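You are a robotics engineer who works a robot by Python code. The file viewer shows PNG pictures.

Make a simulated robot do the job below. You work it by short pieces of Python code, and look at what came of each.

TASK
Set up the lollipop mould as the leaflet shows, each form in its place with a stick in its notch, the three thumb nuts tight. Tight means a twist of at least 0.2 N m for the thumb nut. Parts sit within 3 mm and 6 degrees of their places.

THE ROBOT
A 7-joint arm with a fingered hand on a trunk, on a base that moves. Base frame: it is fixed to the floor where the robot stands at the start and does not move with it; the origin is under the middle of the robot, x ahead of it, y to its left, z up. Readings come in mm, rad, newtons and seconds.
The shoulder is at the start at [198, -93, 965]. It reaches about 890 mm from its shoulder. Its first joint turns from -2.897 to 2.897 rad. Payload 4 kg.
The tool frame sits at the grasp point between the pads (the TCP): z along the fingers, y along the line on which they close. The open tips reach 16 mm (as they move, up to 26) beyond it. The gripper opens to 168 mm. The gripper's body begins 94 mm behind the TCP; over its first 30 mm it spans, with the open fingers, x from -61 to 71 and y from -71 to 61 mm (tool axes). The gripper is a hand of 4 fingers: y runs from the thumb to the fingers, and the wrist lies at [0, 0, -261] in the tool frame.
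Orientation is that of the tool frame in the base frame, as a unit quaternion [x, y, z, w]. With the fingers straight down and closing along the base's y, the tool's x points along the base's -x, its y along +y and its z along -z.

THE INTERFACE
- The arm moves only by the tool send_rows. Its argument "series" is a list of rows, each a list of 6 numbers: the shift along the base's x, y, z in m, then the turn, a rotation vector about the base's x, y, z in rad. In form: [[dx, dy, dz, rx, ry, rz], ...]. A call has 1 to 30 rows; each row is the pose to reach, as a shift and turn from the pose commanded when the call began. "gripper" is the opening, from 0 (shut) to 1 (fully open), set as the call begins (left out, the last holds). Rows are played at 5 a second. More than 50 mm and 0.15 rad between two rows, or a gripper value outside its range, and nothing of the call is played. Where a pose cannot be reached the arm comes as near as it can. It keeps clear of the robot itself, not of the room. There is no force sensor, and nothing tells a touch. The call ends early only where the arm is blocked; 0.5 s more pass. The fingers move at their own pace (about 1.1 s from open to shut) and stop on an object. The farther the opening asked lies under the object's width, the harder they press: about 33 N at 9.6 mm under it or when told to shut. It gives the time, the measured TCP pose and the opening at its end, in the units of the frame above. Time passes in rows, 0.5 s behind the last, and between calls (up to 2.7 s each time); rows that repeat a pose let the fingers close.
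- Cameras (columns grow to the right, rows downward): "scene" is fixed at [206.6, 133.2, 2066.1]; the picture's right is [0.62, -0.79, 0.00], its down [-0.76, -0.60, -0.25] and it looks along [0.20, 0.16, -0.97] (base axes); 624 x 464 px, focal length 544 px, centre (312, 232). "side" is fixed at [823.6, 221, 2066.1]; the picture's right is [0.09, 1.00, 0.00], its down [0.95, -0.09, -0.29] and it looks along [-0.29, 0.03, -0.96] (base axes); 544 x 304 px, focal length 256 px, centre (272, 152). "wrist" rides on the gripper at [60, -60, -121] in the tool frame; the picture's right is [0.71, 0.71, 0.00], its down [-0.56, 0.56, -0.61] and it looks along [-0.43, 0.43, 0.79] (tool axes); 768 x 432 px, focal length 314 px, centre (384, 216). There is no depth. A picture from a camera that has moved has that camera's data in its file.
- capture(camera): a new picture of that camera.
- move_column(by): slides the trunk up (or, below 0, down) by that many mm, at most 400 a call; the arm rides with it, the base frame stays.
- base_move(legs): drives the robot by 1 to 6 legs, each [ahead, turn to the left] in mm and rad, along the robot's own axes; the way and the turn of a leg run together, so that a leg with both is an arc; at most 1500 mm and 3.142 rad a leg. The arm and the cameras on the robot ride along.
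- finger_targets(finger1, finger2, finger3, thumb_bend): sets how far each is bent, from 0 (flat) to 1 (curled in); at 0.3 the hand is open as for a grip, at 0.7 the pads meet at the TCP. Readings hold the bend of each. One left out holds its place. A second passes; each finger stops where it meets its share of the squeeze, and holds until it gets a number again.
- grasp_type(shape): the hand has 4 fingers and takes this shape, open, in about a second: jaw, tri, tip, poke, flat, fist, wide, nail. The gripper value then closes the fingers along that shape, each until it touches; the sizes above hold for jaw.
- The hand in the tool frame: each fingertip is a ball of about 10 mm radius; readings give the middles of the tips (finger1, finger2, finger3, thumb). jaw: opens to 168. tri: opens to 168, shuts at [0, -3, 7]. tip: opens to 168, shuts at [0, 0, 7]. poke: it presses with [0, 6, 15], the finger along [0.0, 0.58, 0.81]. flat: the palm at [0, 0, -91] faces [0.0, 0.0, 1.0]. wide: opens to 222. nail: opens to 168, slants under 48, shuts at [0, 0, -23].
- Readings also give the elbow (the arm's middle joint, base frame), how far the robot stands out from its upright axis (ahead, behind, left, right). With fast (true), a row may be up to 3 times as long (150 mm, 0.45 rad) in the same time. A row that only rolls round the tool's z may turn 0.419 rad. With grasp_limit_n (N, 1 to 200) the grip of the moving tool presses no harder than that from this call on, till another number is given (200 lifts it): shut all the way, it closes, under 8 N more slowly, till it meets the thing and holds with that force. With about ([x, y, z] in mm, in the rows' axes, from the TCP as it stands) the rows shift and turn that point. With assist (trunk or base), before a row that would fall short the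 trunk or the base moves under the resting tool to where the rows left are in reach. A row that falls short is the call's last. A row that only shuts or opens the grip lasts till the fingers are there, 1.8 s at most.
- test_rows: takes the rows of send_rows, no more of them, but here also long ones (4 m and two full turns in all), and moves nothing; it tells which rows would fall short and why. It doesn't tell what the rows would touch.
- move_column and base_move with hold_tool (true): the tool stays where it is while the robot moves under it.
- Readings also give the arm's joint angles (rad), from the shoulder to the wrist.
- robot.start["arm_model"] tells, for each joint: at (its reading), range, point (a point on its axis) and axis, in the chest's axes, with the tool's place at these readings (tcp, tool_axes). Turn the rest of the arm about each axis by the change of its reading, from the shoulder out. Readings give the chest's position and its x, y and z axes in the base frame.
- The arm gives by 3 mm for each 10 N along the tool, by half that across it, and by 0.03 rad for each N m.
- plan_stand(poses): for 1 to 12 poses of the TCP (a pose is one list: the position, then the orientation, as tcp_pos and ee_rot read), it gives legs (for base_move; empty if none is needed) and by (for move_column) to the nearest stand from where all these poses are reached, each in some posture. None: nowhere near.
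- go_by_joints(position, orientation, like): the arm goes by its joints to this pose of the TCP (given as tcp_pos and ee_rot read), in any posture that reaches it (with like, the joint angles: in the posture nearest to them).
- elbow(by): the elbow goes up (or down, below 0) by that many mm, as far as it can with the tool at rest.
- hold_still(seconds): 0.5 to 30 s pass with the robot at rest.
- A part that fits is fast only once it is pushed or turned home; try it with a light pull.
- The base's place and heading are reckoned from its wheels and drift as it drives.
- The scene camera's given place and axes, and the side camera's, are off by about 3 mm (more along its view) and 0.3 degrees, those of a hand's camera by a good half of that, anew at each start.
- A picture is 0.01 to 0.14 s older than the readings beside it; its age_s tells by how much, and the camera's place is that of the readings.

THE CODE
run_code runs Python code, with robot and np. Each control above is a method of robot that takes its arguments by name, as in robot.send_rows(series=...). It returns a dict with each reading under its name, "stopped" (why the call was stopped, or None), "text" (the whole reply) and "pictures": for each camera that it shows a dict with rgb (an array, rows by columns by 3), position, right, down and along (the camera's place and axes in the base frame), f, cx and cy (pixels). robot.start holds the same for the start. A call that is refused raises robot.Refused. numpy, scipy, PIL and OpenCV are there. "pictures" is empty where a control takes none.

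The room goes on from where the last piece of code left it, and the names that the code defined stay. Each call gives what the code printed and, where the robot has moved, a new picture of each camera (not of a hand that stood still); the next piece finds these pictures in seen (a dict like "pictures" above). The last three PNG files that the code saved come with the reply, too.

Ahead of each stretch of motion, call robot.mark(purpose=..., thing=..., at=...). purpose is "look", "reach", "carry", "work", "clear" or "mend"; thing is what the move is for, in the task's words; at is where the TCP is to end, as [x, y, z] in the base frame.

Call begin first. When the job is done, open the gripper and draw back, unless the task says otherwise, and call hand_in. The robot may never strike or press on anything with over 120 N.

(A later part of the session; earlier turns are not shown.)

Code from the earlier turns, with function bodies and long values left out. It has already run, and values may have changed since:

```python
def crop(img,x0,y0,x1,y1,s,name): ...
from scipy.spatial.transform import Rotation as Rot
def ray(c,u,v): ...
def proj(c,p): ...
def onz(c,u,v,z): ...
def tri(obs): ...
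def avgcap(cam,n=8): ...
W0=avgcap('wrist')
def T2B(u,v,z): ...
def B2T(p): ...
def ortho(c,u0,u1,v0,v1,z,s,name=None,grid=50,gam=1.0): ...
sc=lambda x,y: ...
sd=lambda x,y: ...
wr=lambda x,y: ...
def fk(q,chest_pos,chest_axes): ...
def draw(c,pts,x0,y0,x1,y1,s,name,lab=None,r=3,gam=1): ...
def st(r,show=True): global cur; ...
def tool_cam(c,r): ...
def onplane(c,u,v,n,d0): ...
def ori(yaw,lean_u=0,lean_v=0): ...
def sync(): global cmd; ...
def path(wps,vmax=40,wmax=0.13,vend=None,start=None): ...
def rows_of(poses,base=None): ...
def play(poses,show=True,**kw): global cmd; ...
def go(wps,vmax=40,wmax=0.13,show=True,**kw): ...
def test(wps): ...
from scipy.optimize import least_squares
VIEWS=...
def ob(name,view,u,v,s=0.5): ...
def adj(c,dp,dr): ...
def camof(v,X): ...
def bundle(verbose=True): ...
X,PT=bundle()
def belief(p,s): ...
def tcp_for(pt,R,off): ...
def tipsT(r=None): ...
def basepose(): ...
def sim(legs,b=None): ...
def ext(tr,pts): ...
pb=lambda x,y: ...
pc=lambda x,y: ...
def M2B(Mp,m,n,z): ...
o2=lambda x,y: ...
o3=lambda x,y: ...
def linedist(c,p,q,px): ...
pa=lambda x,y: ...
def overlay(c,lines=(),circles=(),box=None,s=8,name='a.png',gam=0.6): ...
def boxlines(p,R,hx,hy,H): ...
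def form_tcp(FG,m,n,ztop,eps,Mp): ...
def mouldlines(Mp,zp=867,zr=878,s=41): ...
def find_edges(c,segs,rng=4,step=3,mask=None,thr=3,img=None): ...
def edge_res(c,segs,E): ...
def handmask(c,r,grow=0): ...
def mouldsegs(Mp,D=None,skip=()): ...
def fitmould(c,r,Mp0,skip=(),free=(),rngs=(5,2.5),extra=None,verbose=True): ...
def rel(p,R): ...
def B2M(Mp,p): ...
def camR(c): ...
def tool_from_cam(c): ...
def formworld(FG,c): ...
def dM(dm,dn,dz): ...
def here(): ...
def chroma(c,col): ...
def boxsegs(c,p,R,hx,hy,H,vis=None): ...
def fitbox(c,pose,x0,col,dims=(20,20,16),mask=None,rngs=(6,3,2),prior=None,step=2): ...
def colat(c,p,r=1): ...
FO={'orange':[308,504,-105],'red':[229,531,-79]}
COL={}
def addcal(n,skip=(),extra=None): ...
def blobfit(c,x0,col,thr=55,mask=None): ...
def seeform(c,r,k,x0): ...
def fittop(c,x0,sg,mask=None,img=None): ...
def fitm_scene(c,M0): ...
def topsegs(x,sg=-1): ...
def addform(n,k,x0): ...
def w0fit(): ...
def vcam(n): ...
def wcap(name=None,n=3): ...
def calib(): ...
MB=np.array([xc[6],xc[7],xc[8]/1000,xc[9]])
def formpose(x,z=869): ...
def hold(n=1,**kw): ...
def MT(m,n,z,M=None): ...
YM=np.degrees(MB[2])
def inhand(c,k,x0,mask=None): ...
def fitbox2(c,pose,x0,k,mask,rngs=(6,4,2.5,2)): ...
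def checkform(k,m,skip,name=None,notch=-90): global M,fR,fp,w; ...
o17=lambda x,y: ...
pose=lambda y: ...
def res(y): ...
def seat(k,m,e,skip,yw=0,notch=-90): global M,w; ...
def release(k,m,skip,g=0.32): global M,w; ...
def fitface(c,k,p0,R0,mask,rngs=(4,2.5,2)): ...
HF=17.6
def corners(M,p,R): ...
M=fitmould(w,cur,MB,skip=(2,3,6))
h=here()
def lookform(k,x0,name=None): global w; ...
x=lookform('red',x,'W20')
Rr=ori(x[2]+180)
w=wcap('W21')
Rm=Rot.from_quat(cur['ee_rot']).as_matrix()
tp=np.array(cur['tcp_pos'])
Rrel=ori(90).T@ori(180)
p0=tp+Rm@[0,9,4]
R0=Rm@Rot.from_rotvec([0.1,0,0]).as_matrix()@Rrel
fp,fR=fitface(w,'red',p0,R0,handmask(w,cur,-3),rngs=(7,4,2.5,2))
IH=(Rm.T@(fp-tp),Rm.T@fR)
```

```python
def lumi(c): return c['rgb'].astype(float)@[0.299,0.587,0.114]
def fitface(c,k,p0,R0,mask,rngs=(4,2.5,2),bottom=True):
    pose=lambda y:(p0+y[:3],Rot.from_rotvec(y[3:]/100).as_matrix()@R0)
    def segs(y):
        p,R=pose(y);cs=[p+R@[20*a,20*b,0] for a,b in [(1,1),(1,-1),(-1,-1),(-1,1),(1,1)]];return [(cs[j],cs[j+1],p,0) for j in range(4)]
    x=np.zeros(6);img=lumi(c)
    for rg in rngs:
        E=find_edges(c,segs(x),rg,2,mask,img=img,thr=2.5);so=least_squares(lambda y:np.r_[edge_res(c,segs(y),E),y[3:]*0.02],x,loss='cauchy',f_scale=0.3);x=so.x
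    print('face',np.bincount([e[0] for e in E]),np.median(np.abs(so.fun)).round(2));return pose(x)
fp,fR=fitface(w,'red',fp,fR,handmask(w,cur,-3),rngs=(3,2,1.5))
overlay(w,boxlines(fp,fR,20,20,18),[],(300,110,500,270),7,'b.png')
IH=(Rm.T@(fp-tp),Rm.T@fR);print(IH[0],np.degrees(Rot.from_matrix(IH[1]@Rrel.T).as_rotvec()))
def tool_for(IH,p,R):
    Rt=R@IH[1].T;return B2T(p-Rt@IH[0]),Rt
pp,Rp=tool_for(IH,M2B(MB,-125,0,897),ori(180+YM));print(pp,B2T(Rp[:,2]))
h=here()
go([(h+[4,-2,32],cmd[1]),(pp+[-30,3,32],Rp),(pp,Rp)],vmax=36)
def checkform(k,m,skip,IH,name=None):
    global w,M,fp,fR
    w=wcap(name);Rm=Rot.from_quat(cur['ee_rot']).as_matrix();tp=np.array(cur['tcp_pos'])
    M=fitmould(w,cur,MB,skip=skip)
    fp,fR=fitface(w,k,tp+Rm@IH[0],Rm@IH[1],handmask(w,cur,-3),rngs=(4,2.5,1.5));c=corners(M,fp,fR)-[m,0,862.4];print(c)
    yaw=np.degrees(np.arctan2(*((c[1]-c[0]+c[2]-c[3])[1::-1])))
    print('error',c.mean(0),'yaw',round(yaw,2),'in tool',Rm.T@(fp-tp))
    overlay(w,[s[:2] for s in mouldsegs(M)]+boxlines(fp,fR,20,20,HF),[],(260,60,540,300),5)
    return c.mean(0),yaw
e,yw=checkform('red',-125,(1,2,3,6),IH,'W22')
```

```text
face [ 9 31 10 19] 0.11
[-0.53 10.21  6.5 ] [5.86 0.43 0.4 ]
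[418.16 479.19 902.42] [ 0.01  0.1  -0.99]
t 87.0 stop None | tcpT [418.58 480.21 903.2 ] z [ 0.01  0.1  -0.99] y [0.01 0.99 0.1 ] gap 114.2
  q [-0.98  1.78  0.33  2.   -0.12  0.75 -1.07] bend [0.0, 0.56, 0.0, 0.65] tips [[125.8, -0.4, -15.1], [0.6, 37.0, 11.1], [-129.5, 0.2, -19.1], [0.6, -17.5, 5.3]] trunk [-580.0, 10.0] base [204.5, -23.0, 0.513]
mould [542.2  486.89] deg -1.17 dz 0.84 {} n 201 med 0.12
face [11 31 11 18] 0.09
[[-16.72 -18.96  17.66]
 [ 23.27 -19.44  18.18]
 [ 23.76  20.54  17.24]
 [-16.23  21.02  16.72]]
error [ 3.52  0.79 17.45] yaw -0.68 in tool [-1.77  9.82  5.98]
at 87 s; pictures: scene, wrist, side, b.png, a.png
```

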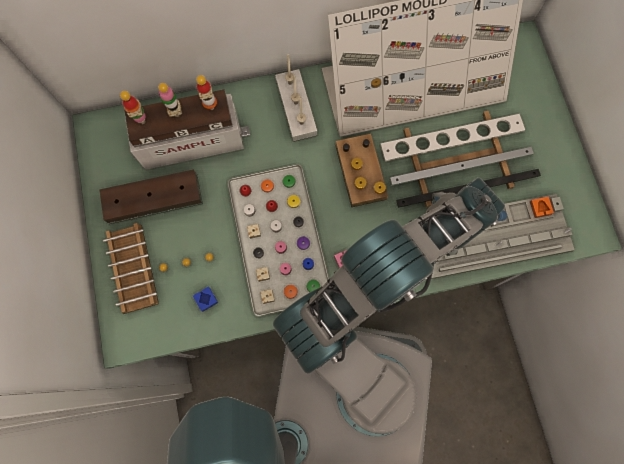

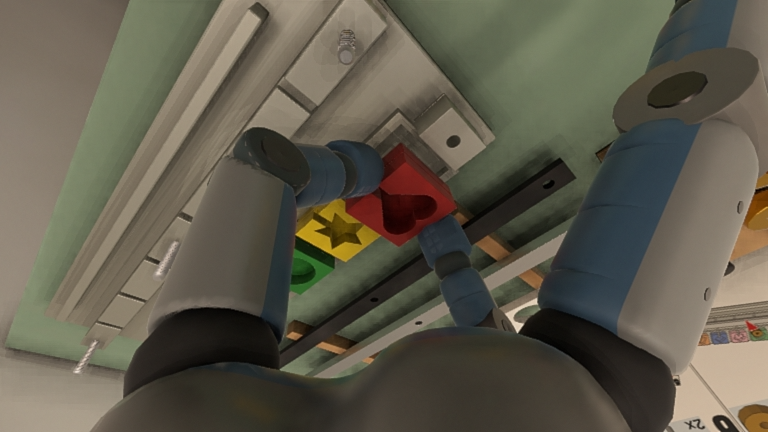

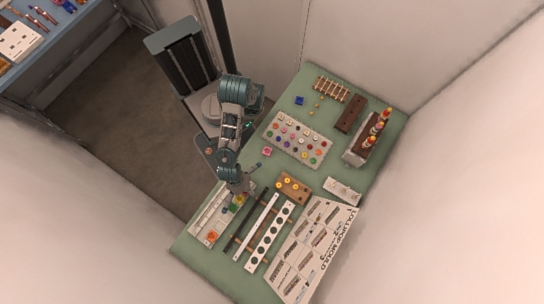

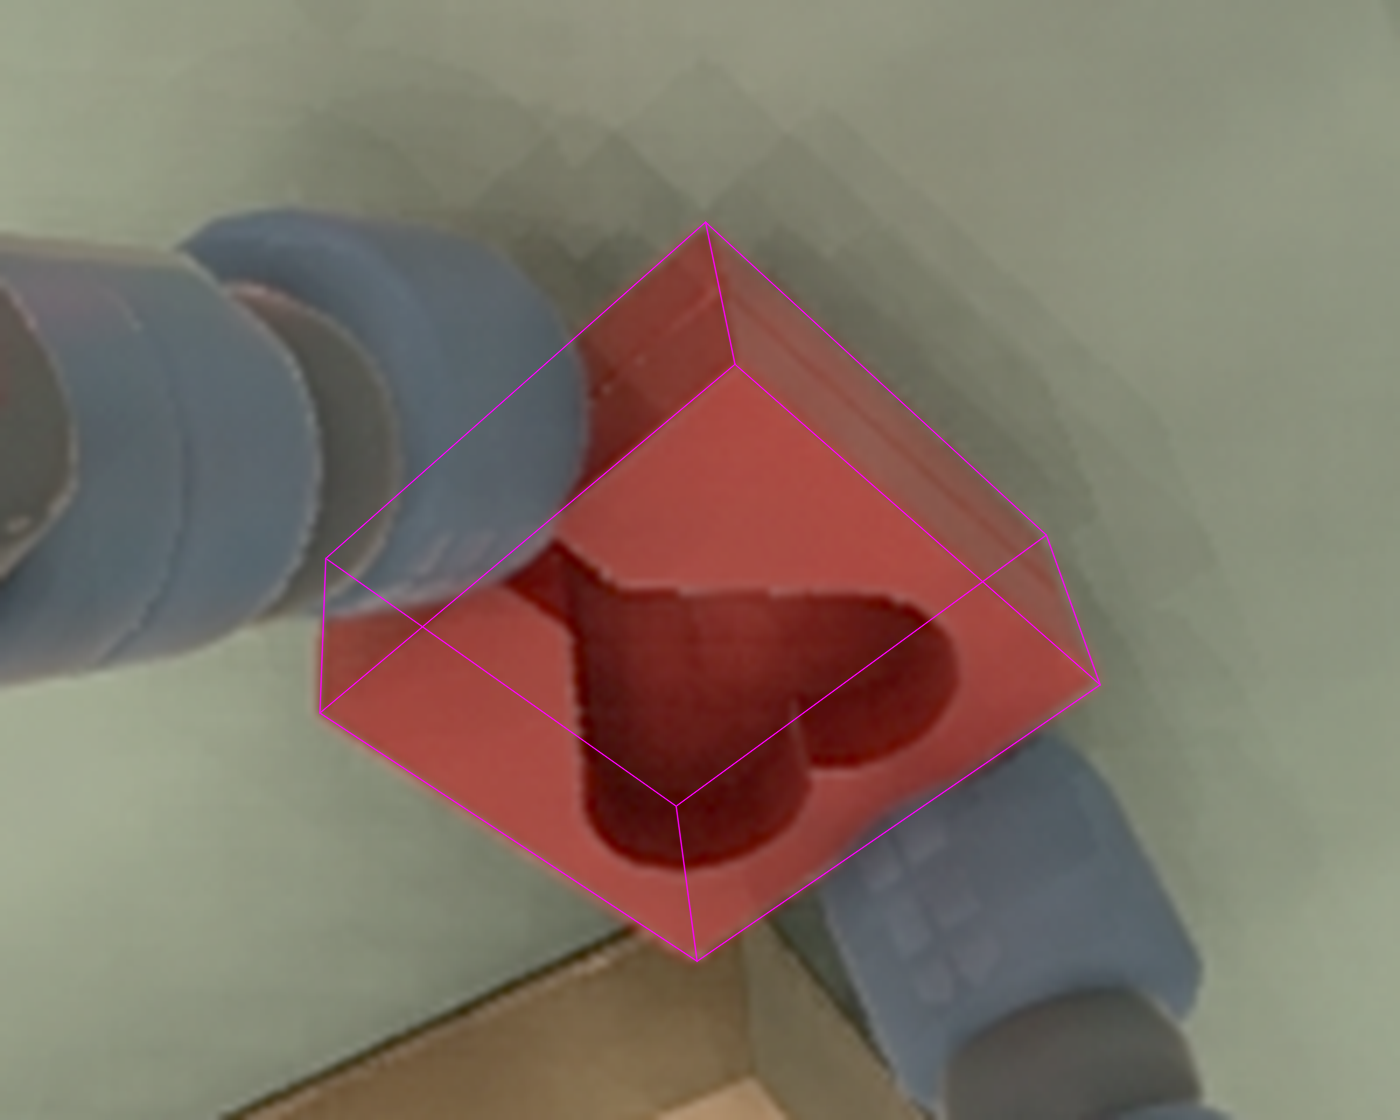

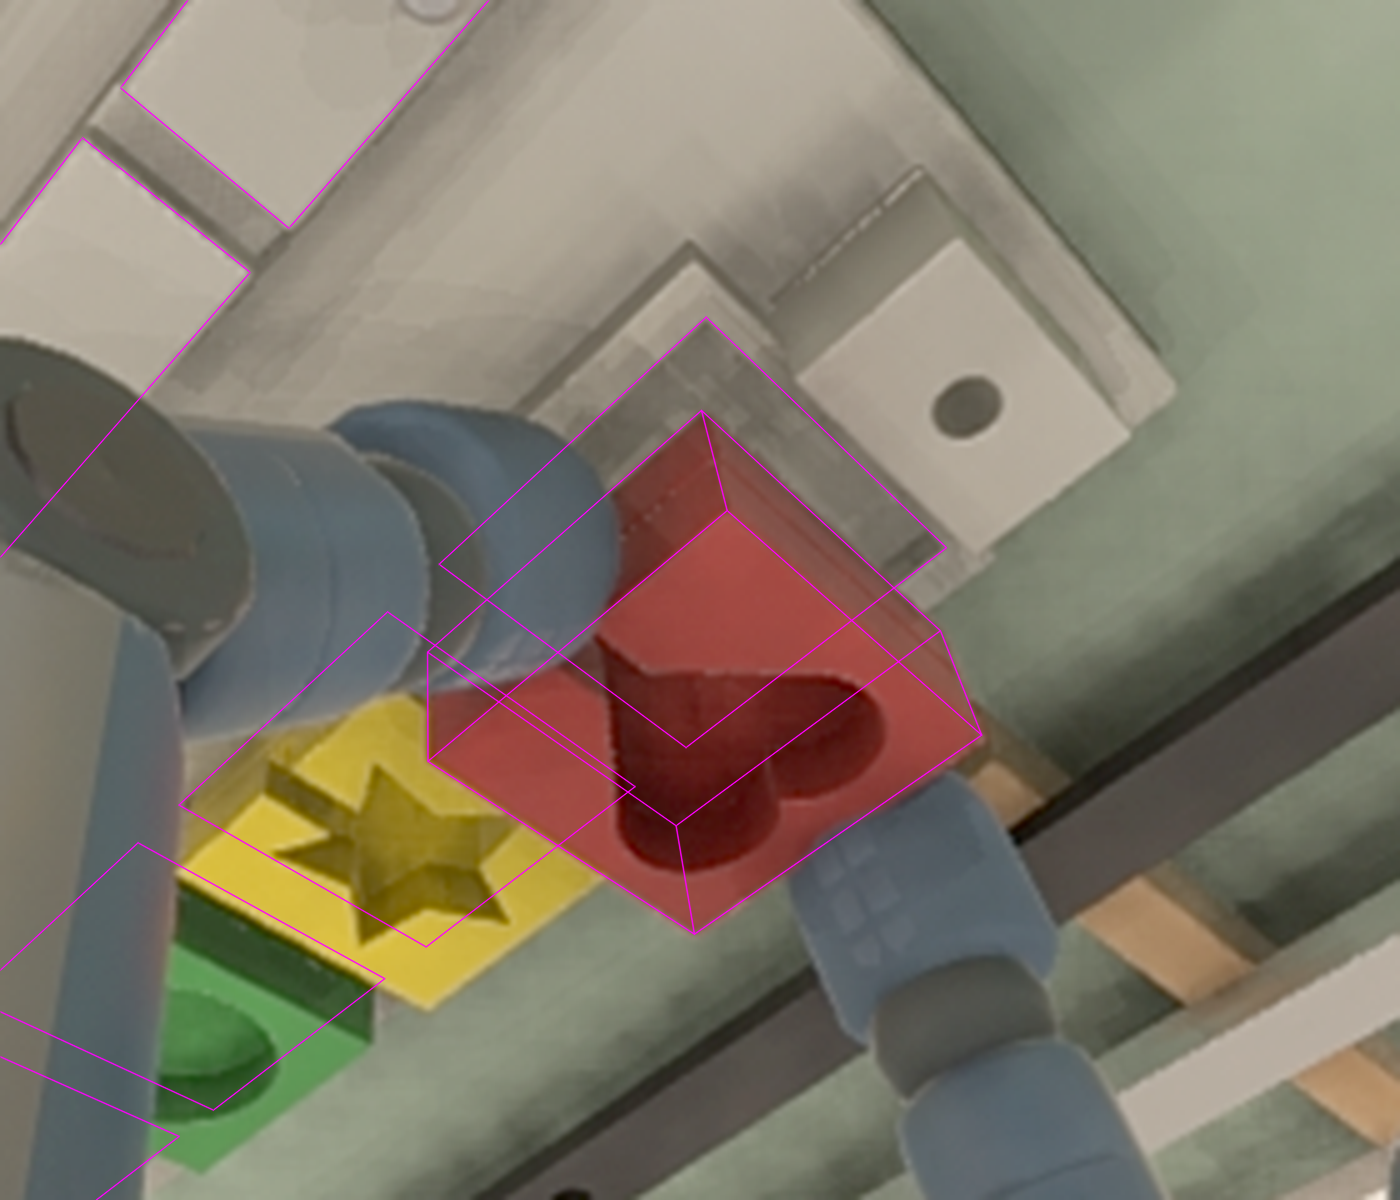

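```python
def approach(e,yw,zleft):
    R=Rot.from_rotvec([0,0,-np.radians(yw)]).as_matrix()@cmd[1]
    h=here()+dM(-e[0],-e[1],0);dz=e[2]-zleft
    go([(h+[0,0,-dz*0.45],R),(h+[0,0,-dz],R)],vmax=9)
def ih():
    Rm=Rot.from_quat(cur['ee_rot']).as_matrix();return (Rm.T@(fp-np.array(cur['tcp_pos'])),Rm.T@fR)
IH=ih();approach(e,yw,8)
e,yw=checkform('red',-125,(1,2,3,6),IH,'W23')
```

```text
t 87.9 stop None | tcpT [413.88 478.52 892.7 ] z [ 0.01  0.1  -0.99] y [0.01 0.99 0.1 ] gap 114.2
  q [-0.99  1.78  0.35  2.02 -0.12  0.72 -1.07] bend [0.0, 0.56, 0.0, 0.65] tips [[125.8, -0.4, -15.1], [0.6, 37.0, 11.1], [-129.5, 0.2, -19.1], [0.6, -17.5, 5.3]] trunk [-580.0, 10.0] base [204.5, -23.0, 0.513]
mould [544.1  485.81] deg -1.26 dz 0.60 {} n 186 med 0.15
face [11  9  9 17] 0.15
[[-22.89 -11.94  -1.99]
 [ 16.55 -15.84   3.41]
 [ 20.13  23.91   6.  ]
 [-19.31  27.82   0.6 ]]
error [-1.38  5.99  2.01] yaw -5.65 in tool [-1.31 14.08 11.81]
at 88 s; pictures: scene, wrist, side, a.png
```

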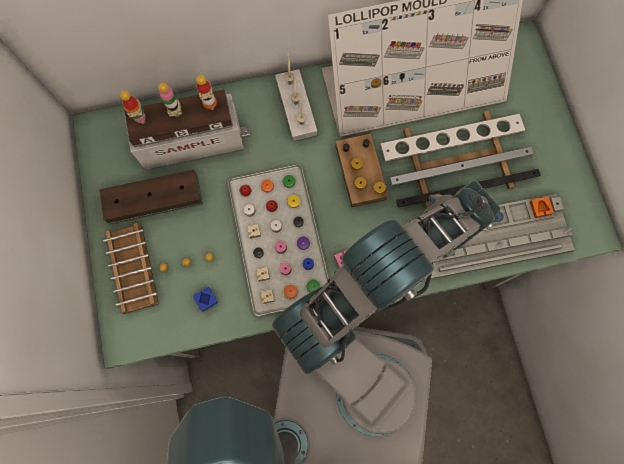

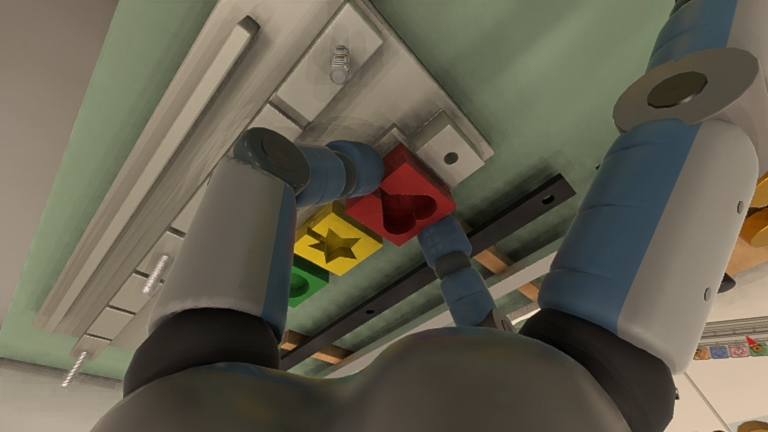

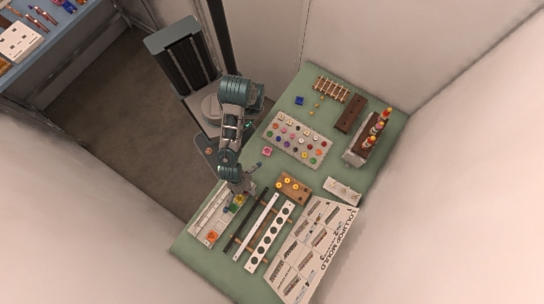

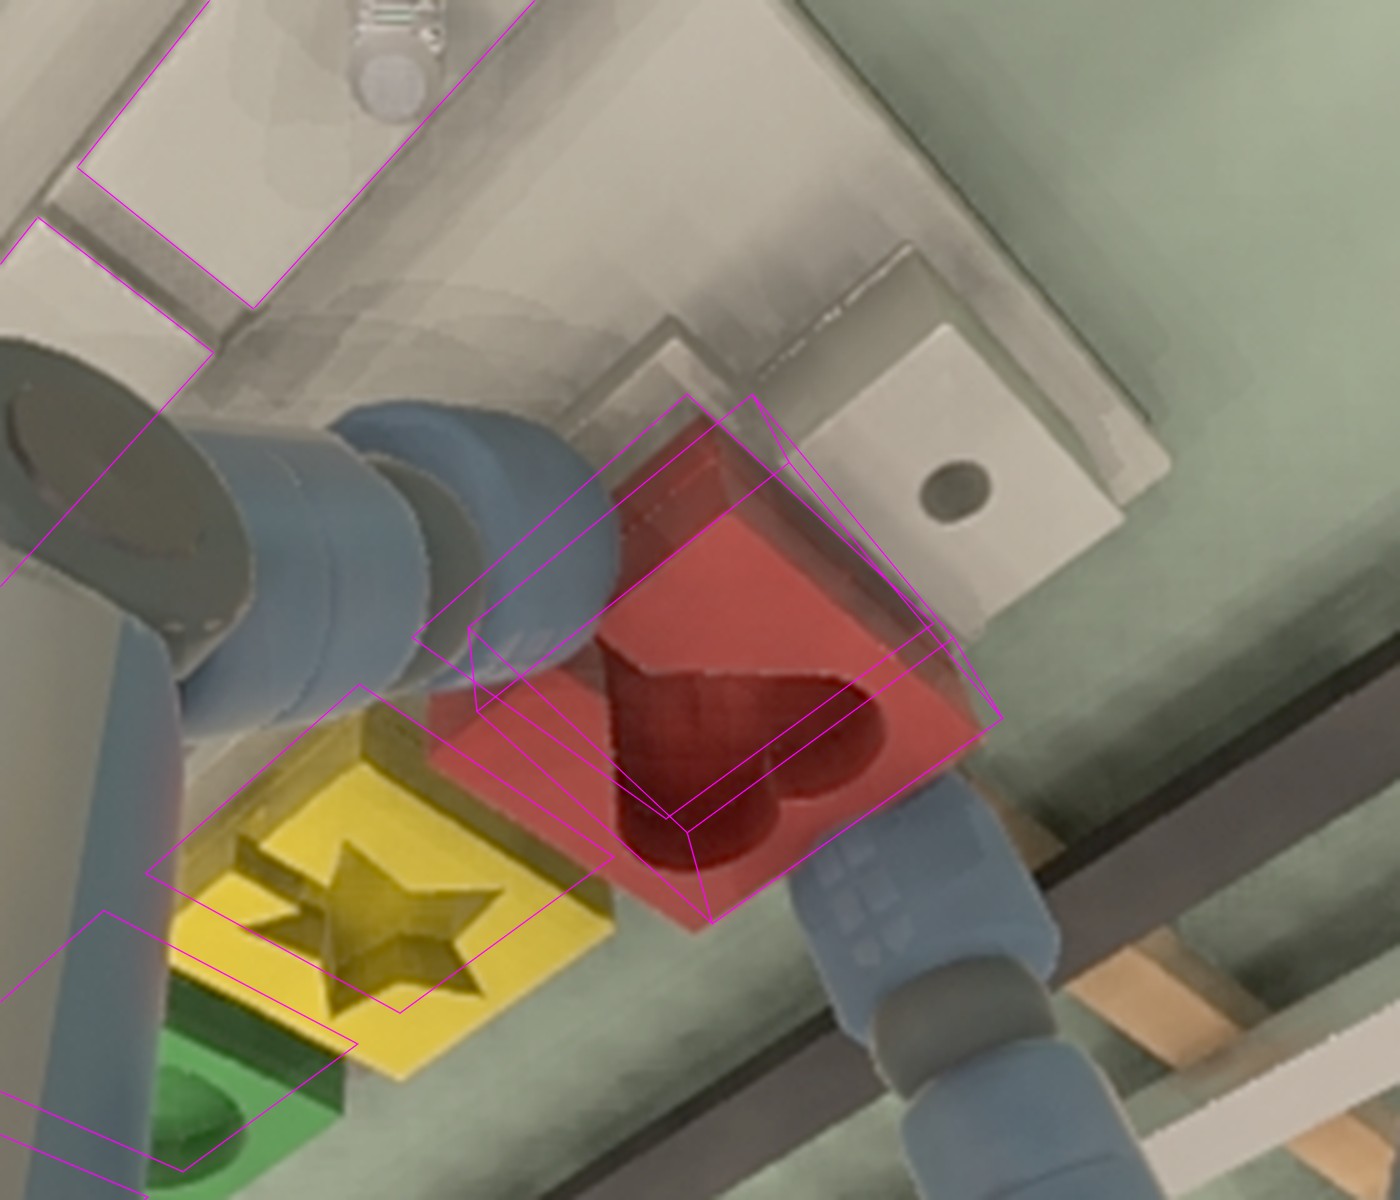

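```python
def orth(R): return Rot.from_matrix(R).as_matrix()
def to_cam(c,p,R): C=orth(camR(c));return (C.T@(p-c['position']),C.T@R)
def from_cam(c,IC): C=orth(camR(c));return c['position']+C@IC[0],C@IC[1]
c22=vcam('W22');IC=to_cam(c22,*fitface(c22,'red',VIEWS['W22']['r']['tcp_pos']+VIEWS['W22']['R']@IH[0],VIEWS['W22']['R']@IH[1],handmask(c22,cur,-3),rngs=(2,1.5)))
def checkform(k,m,skip,IC,name=None,refit=True):
    global w,M,fp,fR
    w=wcap(name);M=fitmould(w,cur,MB,skip=skip);fp,fR=from_cam(w,IC)
    print('rigid',(corners(M,fp,fR)-[m,0,862.4]).mean(0))
    if refit: fp,fR=fitface(w,k,fp,fR,handmask(w,cur,-3),rngs=(2,1.5))
    c=corners(M,fp,fR)-[m,0,862.4];print(c)
    yaw=np.degrees(np.arctan2(*((c[1]-c[0]+c[2]-c[3])[1::-1])))
    print('error',c.mean(0),'yaw',round(yaw,2))
    overlay(w,[s[:2] for s in mouldsegs(M)]+boxlines(fp,fR,20,20,HF),[],(260,60,540,300),5)
    return c.mean(0),yaw
e,yw=checkform('red',-125,(1,2,3,6),IC,'W23')
```

```text
face [27 31 13 17] 0.1
mould [544.1  485.81] deg -1.26 dz 0.61 {} n 186 med 0.14
rigid [-0.83  0.64  7.87]
face [14 31 11 33] 0.11
[[-21.55 -20.48   9.66]
 [ 18.44 -20.73  10.63]
 [ 18.72  19.24   9.21]
 [-21.27  19.49   8.25]]
error [-1.41 -0.62  9.44] yaw -0.36
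at 88 s; pictures: a.png
```

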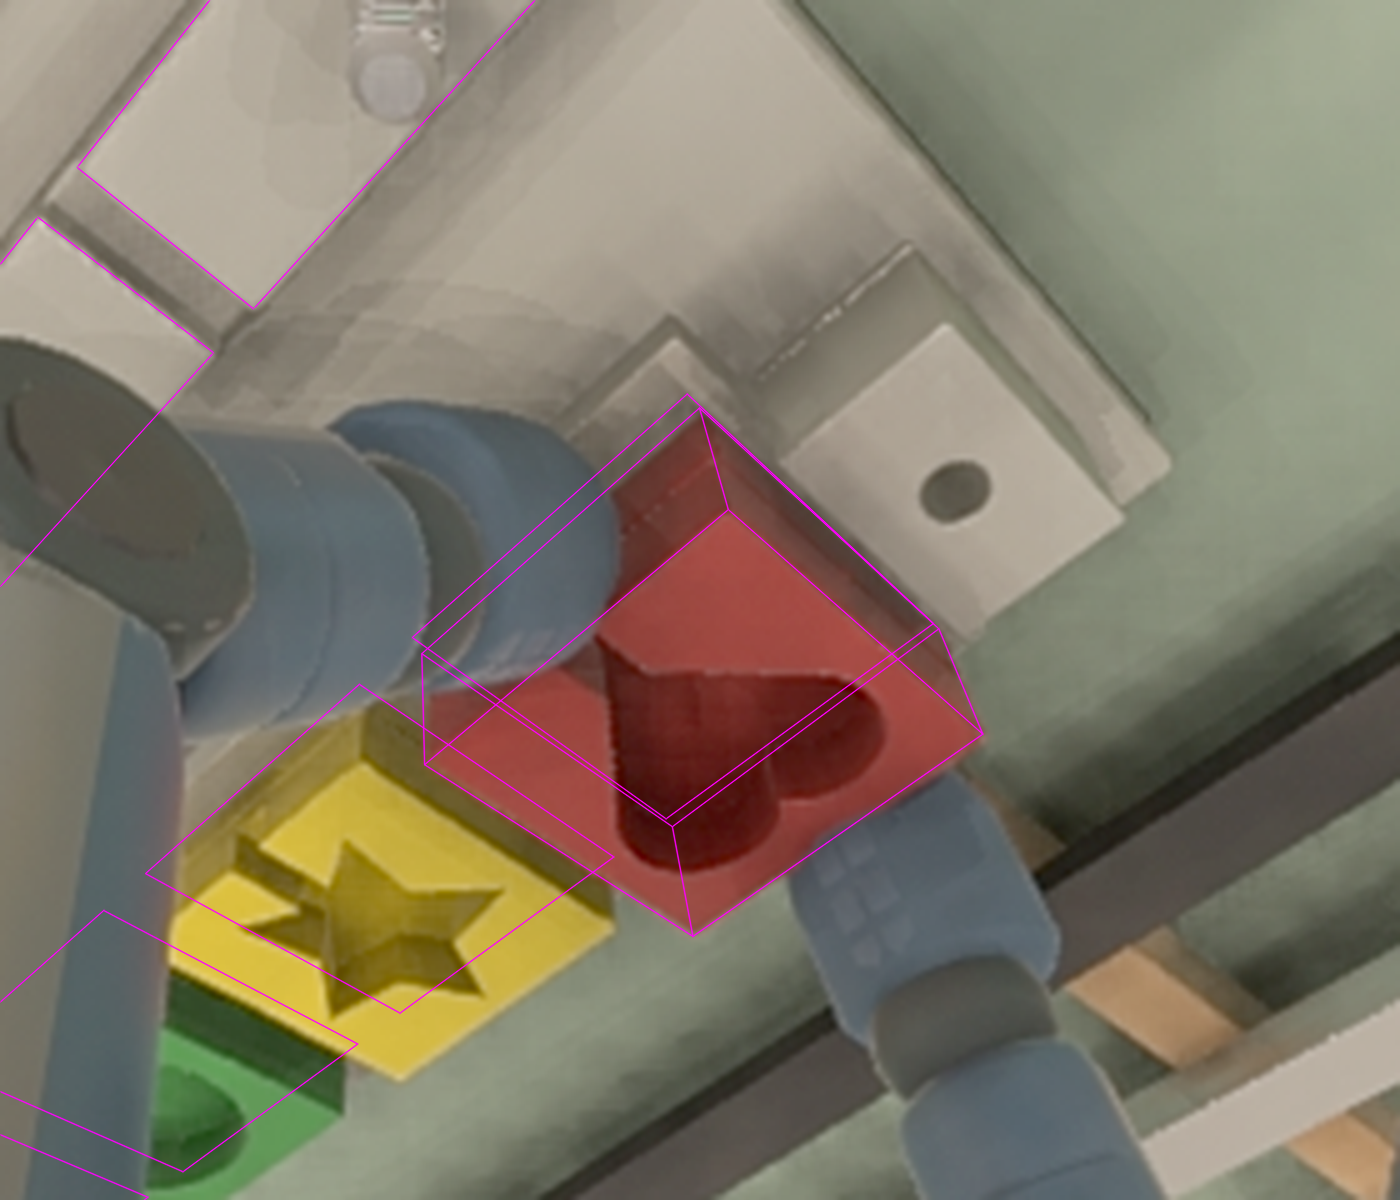

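```python
h=here()+dM(1.0,-0.1,0);R=Rot.from_rotvec([0,0,np.radians(0.2)]).as_matrix()@cmd[1]
play([(T2B(*(h+[0,0,-0.7])),R),(T2B(*(h+[0,0,-3.5])),R),(T2B(*(h+[0,0,-6.2])),R)])
e,yw=checkform('red',-125,(1,2,3,6),IC,'W24')
```

```text
t 88.8 stop None | tcpT [415.86 477.7  887.  ] z [ 0.01  0.1  -0.99] y [-0.    0.99  0.1 ] gap 114.1
  q [-0.98  1.78  0.36  2.03 -0.12  0.7  -1.09] bend [0.0, 0.56, 0.0, 0.65] tips [[125.8, -0.4, -15.1], [0.6, 37.0, 11.1], [-129.5, 0.2, -19.1], [0.6, -17.5, 5.3]] trunk [-580.0, 10.0] base [204.5, -23.0, 0.513]
mould [543.86 485.91] deg -1.21 dz 1.17 {} n 161 med 0.18
rigid [0.55 0.55 1.74]
face [17 31 12 33] 0.08
[[-20.03 -20.17   4.15]
 [ 19.97 -20.31   4.22]
 [ 20.1   19.67   2.95]
 [-19.9   19.8    2.88]]
error [ 0.03 -0.25  3.55] yaw -0.19
at 89 s; pictures: scene, wrist, side, a.png
```

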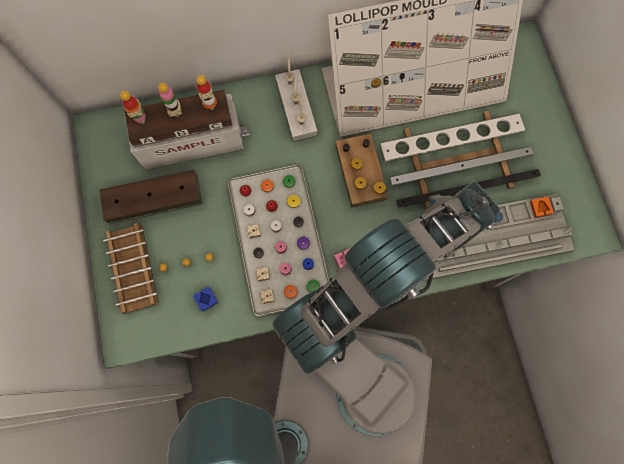

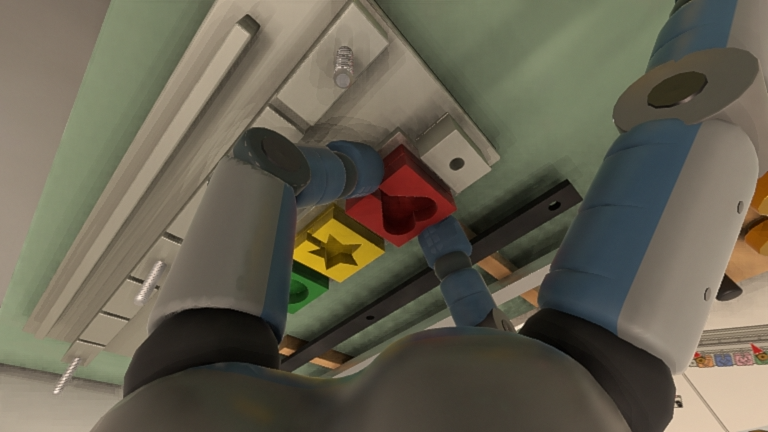

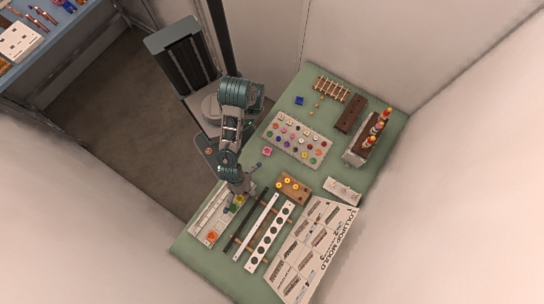

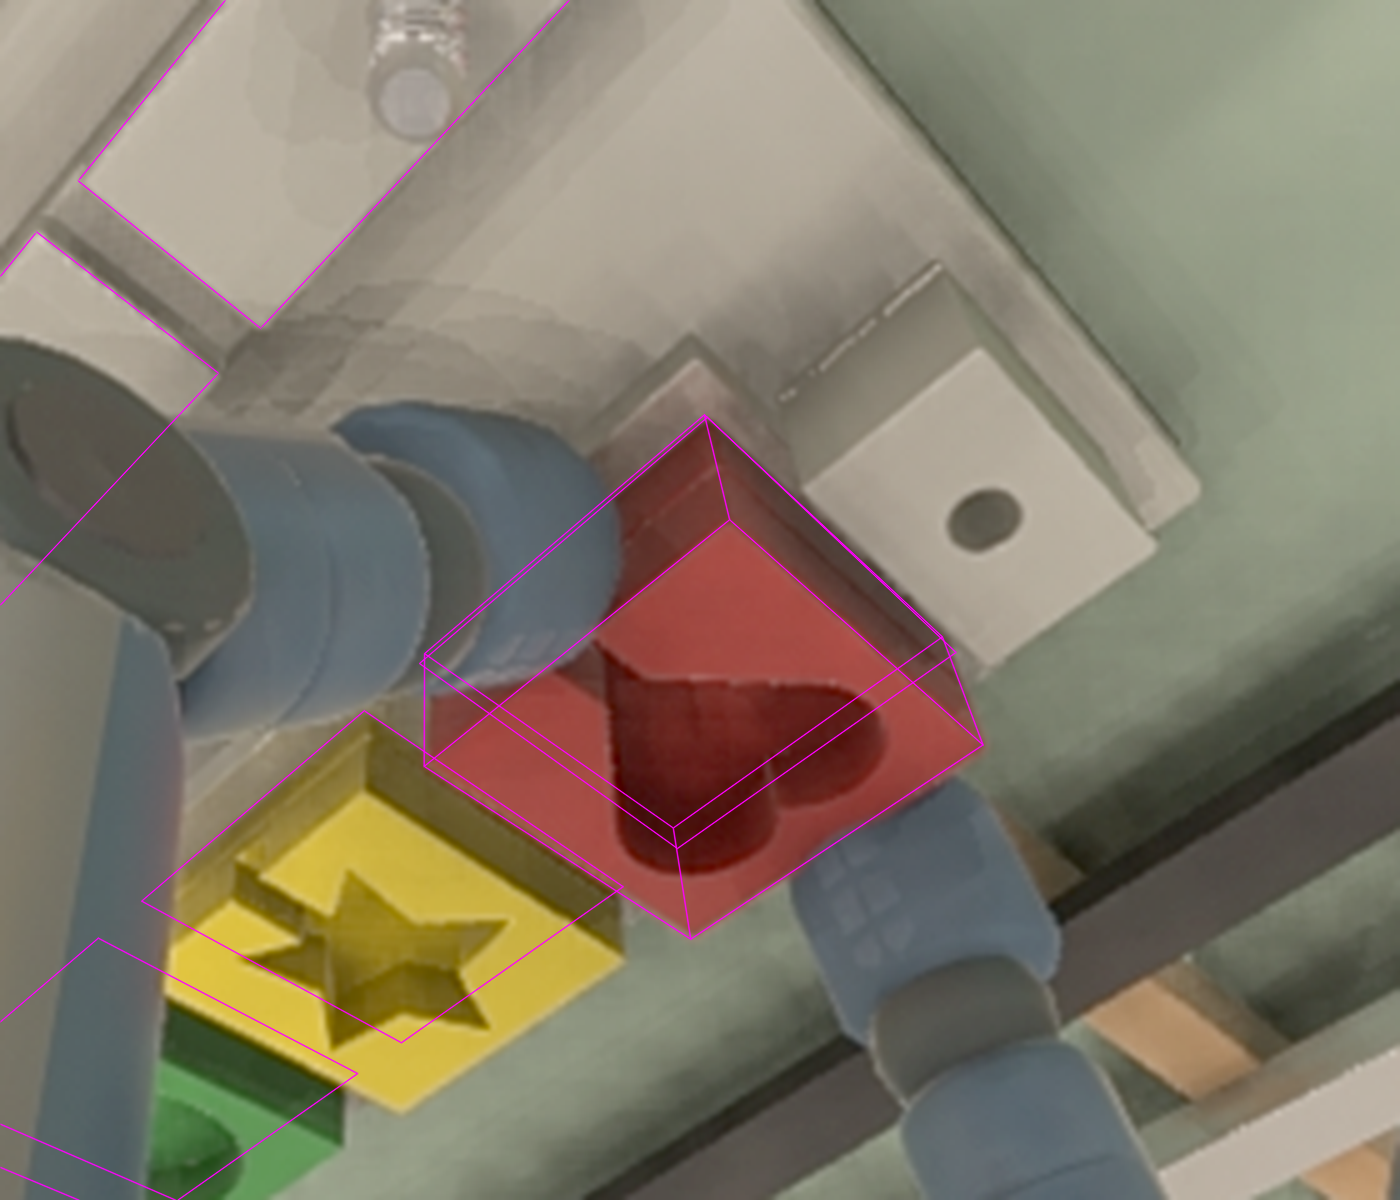

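```python
robot.mark(purpose='clear',thing='red form',at=T2B(*(here()+[0,0,40])).round().tolist())
st(robot.finger_targets(finger2=0.53,thumb_bend=0.615))
w=wcap();M=fitmould(w,cur,MB,skip=(1,2,3,6))
overlay(w,[s[:2] for s in mouldsegs(M)]+boxlines(M2B(M,-125,0,880+M[3]),ori(180+np.degrees(M[2])),20,20,12),[],(260,60,540,300),5)
x=[205.3,463,102]
for yaw in (282,102):
    print(yaw);test([(here()+[0,0,40],cmd[1]),((300,480,945),ori(90+(yaw-90 if yaw==102 else -84))),((205,463,905),ori(yaw)),((205,463,873),ori(yaw))])
```

```text
t 90.1 stop None | tcpT [415.73 478.63 886.5 ] z [ 0.01  0.1  -0.99] y [-0.    0.99  0.1 ] gap 116.1
  q [-0.99  1.78  0.36  2.03 -0.12  0.7  -1.09] bend [0.0, 0.52, 0.0, 0.61] tips [[125.8, -0.4, -15.1], [0.4, 46.2, 8.6], [-129.5, 0.2, -19.1], [0.1, -27.7, 5.6]] trunk [-580.0, 10.0] base [204.5, -23.0, 0.513]
mould [543.43 486.38] deg -1.17 dz 0.13 {} n 97 med 0.13
282
every row is in reach
fingertips at the last pose, as now bent (base frame): [[565.0, 167.0, 888.0], [432.0, 184.0, 864.0], [338.0, 286.0, 893.0], [466.0, 250.0, 867.0]]
102
every row is in reach
fingertips at the last pose, as now bent (base frame): [[342.0, 284.0, 888.0], [475.0, 267.0, 864.0], [569.0, 165.0, 893.0], [440.0, 201.0, 867.0]]
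at 90 s; pictures: scene, wrist, side, a.png
```

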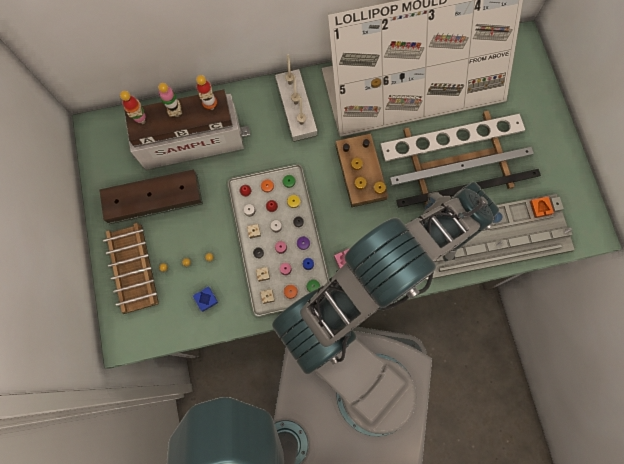

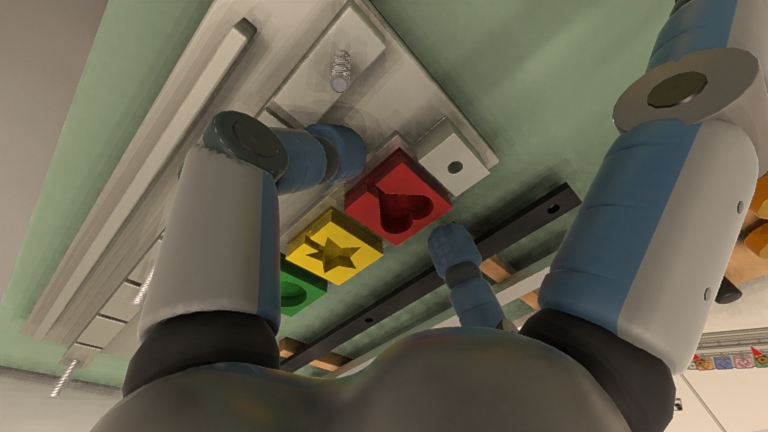

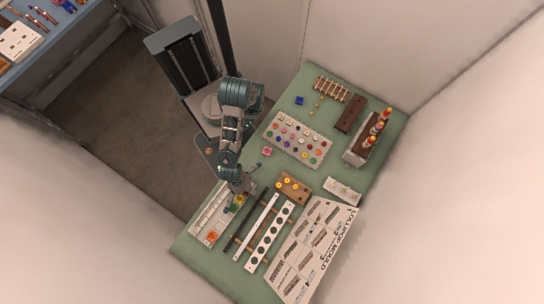

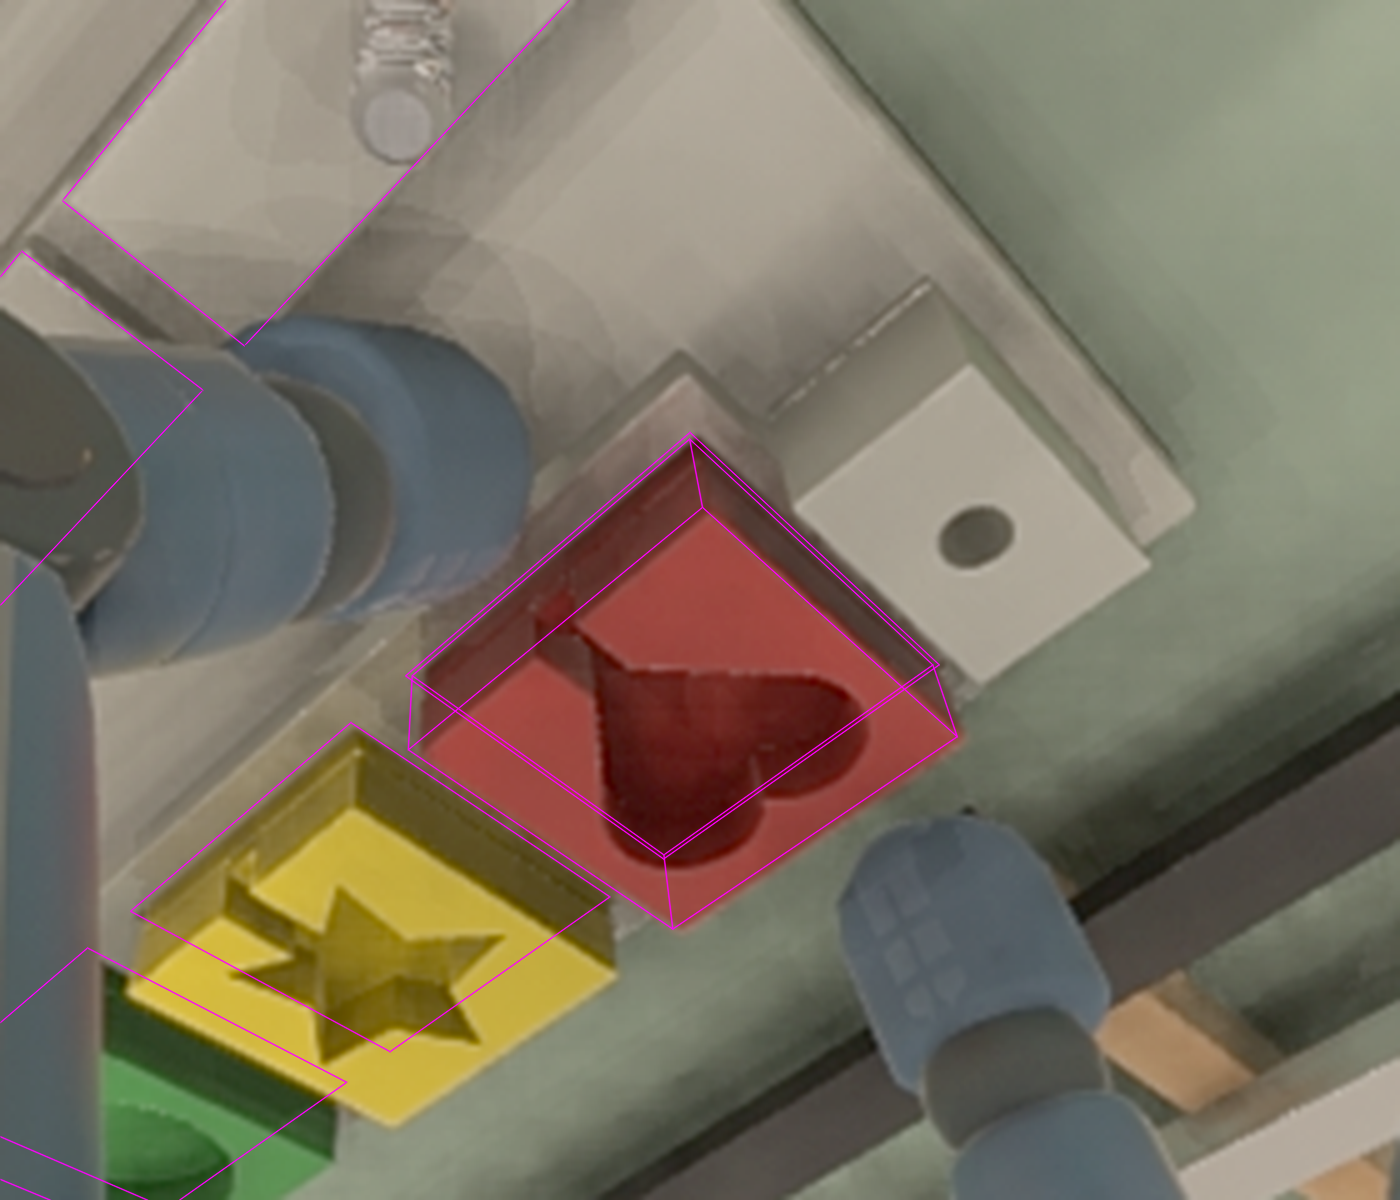

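```python
COL['pink']=np.array([200,110,135.]);h=here()
robot.mark(purpose='reach',thing='pink form',at=T2B(205,463,873).round().tolist())
poses=path([(h+[0,-3,42],ori(88,0,-3)),((370,490,960),ori(50)),((260,485,955),ori(-30)),((210,466,935),ori(-72)),((205.3,463,903),ori(-78))],vmax=40,wmax=0.145)
print(len(poses))
play(poses[:3],show=False) if False else None
play(poses)
```

```text
24
t 95.3 stop None | tcpT [203.98 463.48 904.1 ] z [-0. -0. -1.] y [ 0.21 -0.98  0.  ] gap 116.1
  q [-1.29  1.57 -0.03  2.47  0.    0.71  2.29] bend [0.0, 0.53, 0.0, 0.61] tips [[125.8, -0.4, -15.1], [-0.3, 44.8, 6.6], [-129.5, 0.2, -19.1], [0.1, -27.7, 5.6]] trunk [-580.0, 10.0] base [204.5, -23.0, 0.513]
at 95 s; pictures: scene, wrist, side
```

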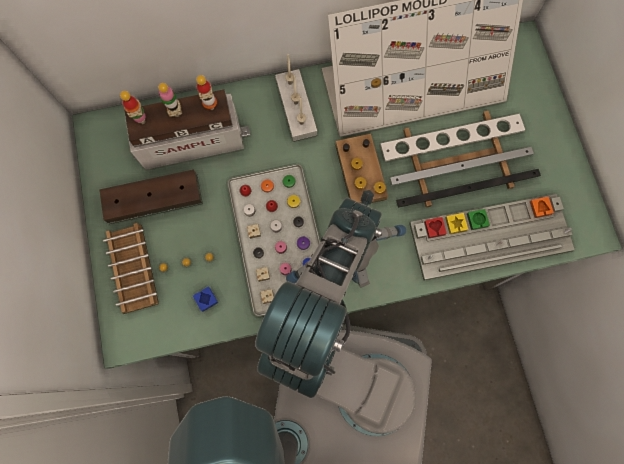

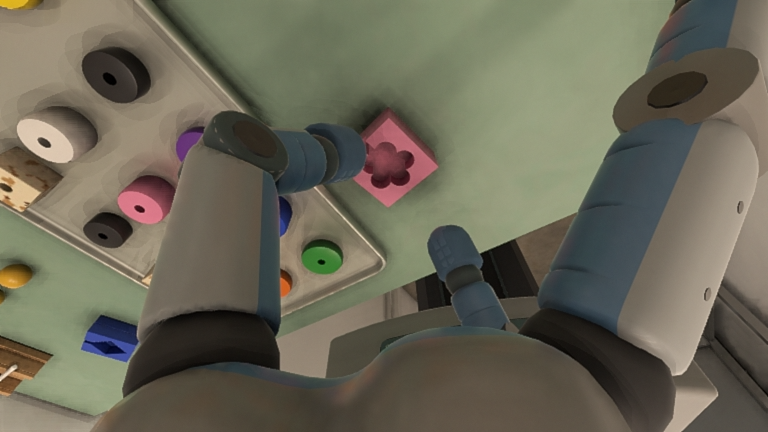

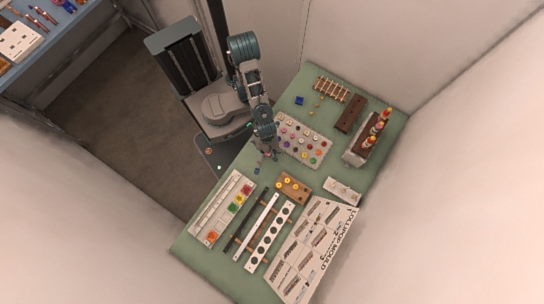

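```python
w=wcap('W25');COL['pink']=colat(w,formpose([205.3,463,102])[0]+ori(12)@[-16,-16,0]);print(COL['pink'])
xb=blobfit(w,[205.3,463,102],COL['pink']);o=fittop(w,list(xb)+[869],0,mask=handmask(w,cur,-3),img=lumi(w));print(xb,o,here(),B2T(cur['tcp_pos']));x=o[0]
overlay(w,boxlines(*formpose(x),20,20,18),[],(260,60,540,300),4)
```

```text
[181. 102. 112.]
[204.3 462.  102. ] (array([204.59, 462.15, 102.15, 869.66]), 104, np.float64(0.04)) [205.3 463.  903. ] [203.98 463.48 904.1 ]
at 95 s; pictures: a.png
```

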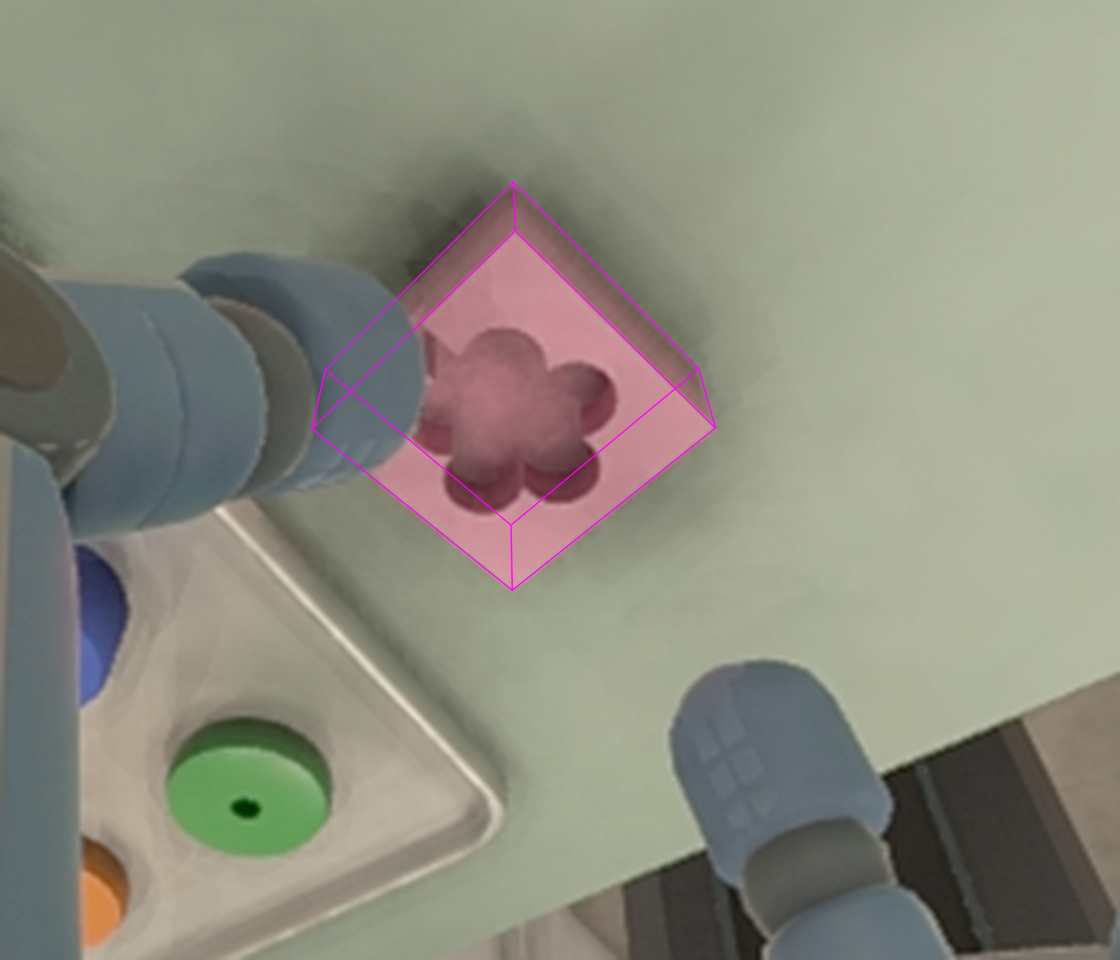

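```python
Rp=ori(x[2]-180);p=np.array([x[0]+0.6,x[1],872.2])
go([(p+[0,0,24],Rp),(p,Rp)],vmax=13,gripper=0.33)
hold(1,gripper=0.1,grasp_limit_n=10)
robot.mark(purpose='carry',thing='pink form',at=M2B(MB,25,0,885).round().tolist())
go([(p+[2,0,45],ori(-72)),((290,480,955),ori(-15)),((450,490,955),ori(58)),(MT(20,0,935),ori(90+YM)),(MT(25,0,903),ori(90+YM))],vmax=40,wmax=0.14)
st(robot.finger_targets(finger1=0.0,finger3=0.0))
def guessIC(w,notch_at_thumb=True):
    t=tool_cam(adj(W0,np.zeros(3),np.zeros(3)),robot.start)
    R=np.array([[0.7071,0.7071,0],[-0.559,0.559,-0.612],[-0.433,0.433,0.791]]);R=orth(R)
    cp=np.array([60.55,-59.8,-121.1])+X['he'][:3]
    Rrel=ori(90).T@ori(180 if notch_at_thumb else 0)
    return (R@(np.array([0,0,4.])-cp),R@Rrel)
w=wcap('W26');fp,fR=fitface(w,'pink',*from_cam(w,guessIC(w)),handmask(w,cur,-3),rngs=(6,4,2,1.5));IC=to_cam(w,fp,fR)
e,yw=checkform('pink',25,(1,2,3,4,6),IC,'W26')
```

```text
t 97.0 stop None | tcpT [207.35 463.02 871.8 ] z [-0. -0. -1.] y [ 0.21 -0.98  0.  ] gap 55.7
  q [-1.42  1.7   0.14  2.4   0.    0.6   2.29] bend [0.05, 0.57, 0.04, 0.56] tips [[124.1, -0.4, -13.4], [0.1, 37.4, 6.9], [-124.0, -0.3, -12.6], [0.2, -37.3, 6.0]] trunk [-579.0, 11.0] base [204.5, -23.0, 0.513]
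t 98.3 stop None | tcpT [206.66 462.45 872.7 ] z [-0. -0. -1.] y [ 0.21 -0.98  0.  ] gap 37.5
  q [-1.42  1.7   0.14  2.41  0.    0.6   2.29] bend [0.15, 0.62, 0.15, 0.61] tips [[112.5, 0.4, -3.6], [-0.1, 26.2, 6.2], [-112.6, 0.4, -4.1], [-0.7, -27.3, 5.5]] trunk [-579.0, 11.0] base [204.5, -23.0, 0.513]
t 103.5 stop stopped in row 18: the arm was blocked; the commanded pose is now the measured one | tcpT [418.  490.  968.9] z [-0.01 -0.   -1.  ] y [ 0.7   0.71 -0.01] gap 37.3
  q [-1.04  1.73  0.31  1.78 -0.    1.05 -0.27] bend [0.26, 0.62, 0.26, 0.61] tips [[98.2, -0.2, 4.8], [-0.1, 26.2, 6.2], [-98.3, -0.1, 5.1], [-0.7, -27.3, 5.5]] trunk [-588.0, 2.0] base [204.2, -23.1, 0.513]
time: 103.5
tcp_pos: [634.6, 110.0, 968.9]
ee_rot: [0.671, 0.742, -0.001, -0.003]
finger_gap: 37.3
shape: tip
bend: [0.26, 0.62, 0.26, 0.61]
fingertips: [[98.2, -0.2, 4.8], [-0.1, 26.2, 6.2], [-98.3, -0.1, 5.1], [-0.7, -27.3, 5.5]]
joint angles: [-1.045, 1.726, 0.311, 1.785, -0.003, 1.051, -0.269]
elbow: [374.3, 156.2, 1341.2]
joints allow a turn about the tool's z of: [3.142, -2.793]
trunk travel left (down, up): [-588.0, 2.0]
robot x, y, heading: [204.2, -23.1, 0.513]
stands out: [512.0, 261.0, 267.0, 267.0]
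chest position: [205.7, -21.4, 1103.2]
chest axes: [[0.8722, 0.4891, -0.0004], [-0.4891, 0.8722, 0.0], [0.0004, 0.0003, 1.0]]
stopped in row 18: the arm was blocked; the commanded pose is now the measured one
t 104.5 stop None | tcpT [418.44 489.46 969.1 ] z [-0.01  0.   -1.  ] y [ 0.7   0.71 -0.01] gap 101.0
  q [-1.04  1.73  0.31  1.78 -0.    1.05 -0.27] bend [0.16, 0.62, 0.15, 0.61] tips [[111.6, -0.1, -3.9], [-0.1, 26.2, 6.2], [-112.7, -0.1, -2.8], [0.3, -27.7, 6.8]] trunk [-588.0, 2.0] base [204.5, -23.0, 0.513]
face [ 8 27 11 37] 0.05
mould [543.48 486.31] deg -1.26 dz 0.49 {} n 169 med 0.18
rigid [-152.17   -0.76   87.14]
face [ 8 27 11 40] 0.06
[[-180.44   -1.23   86.9 ]
 [-151.67  -29.02   86.18]
 [-123.88   -0.28   87.36]
 [-152.64   27.51   88.08]]
error [-152.16   -0.76   87.13] yaw -44.01
at 105 s; pictures: scene, wrist, side, a.png
```

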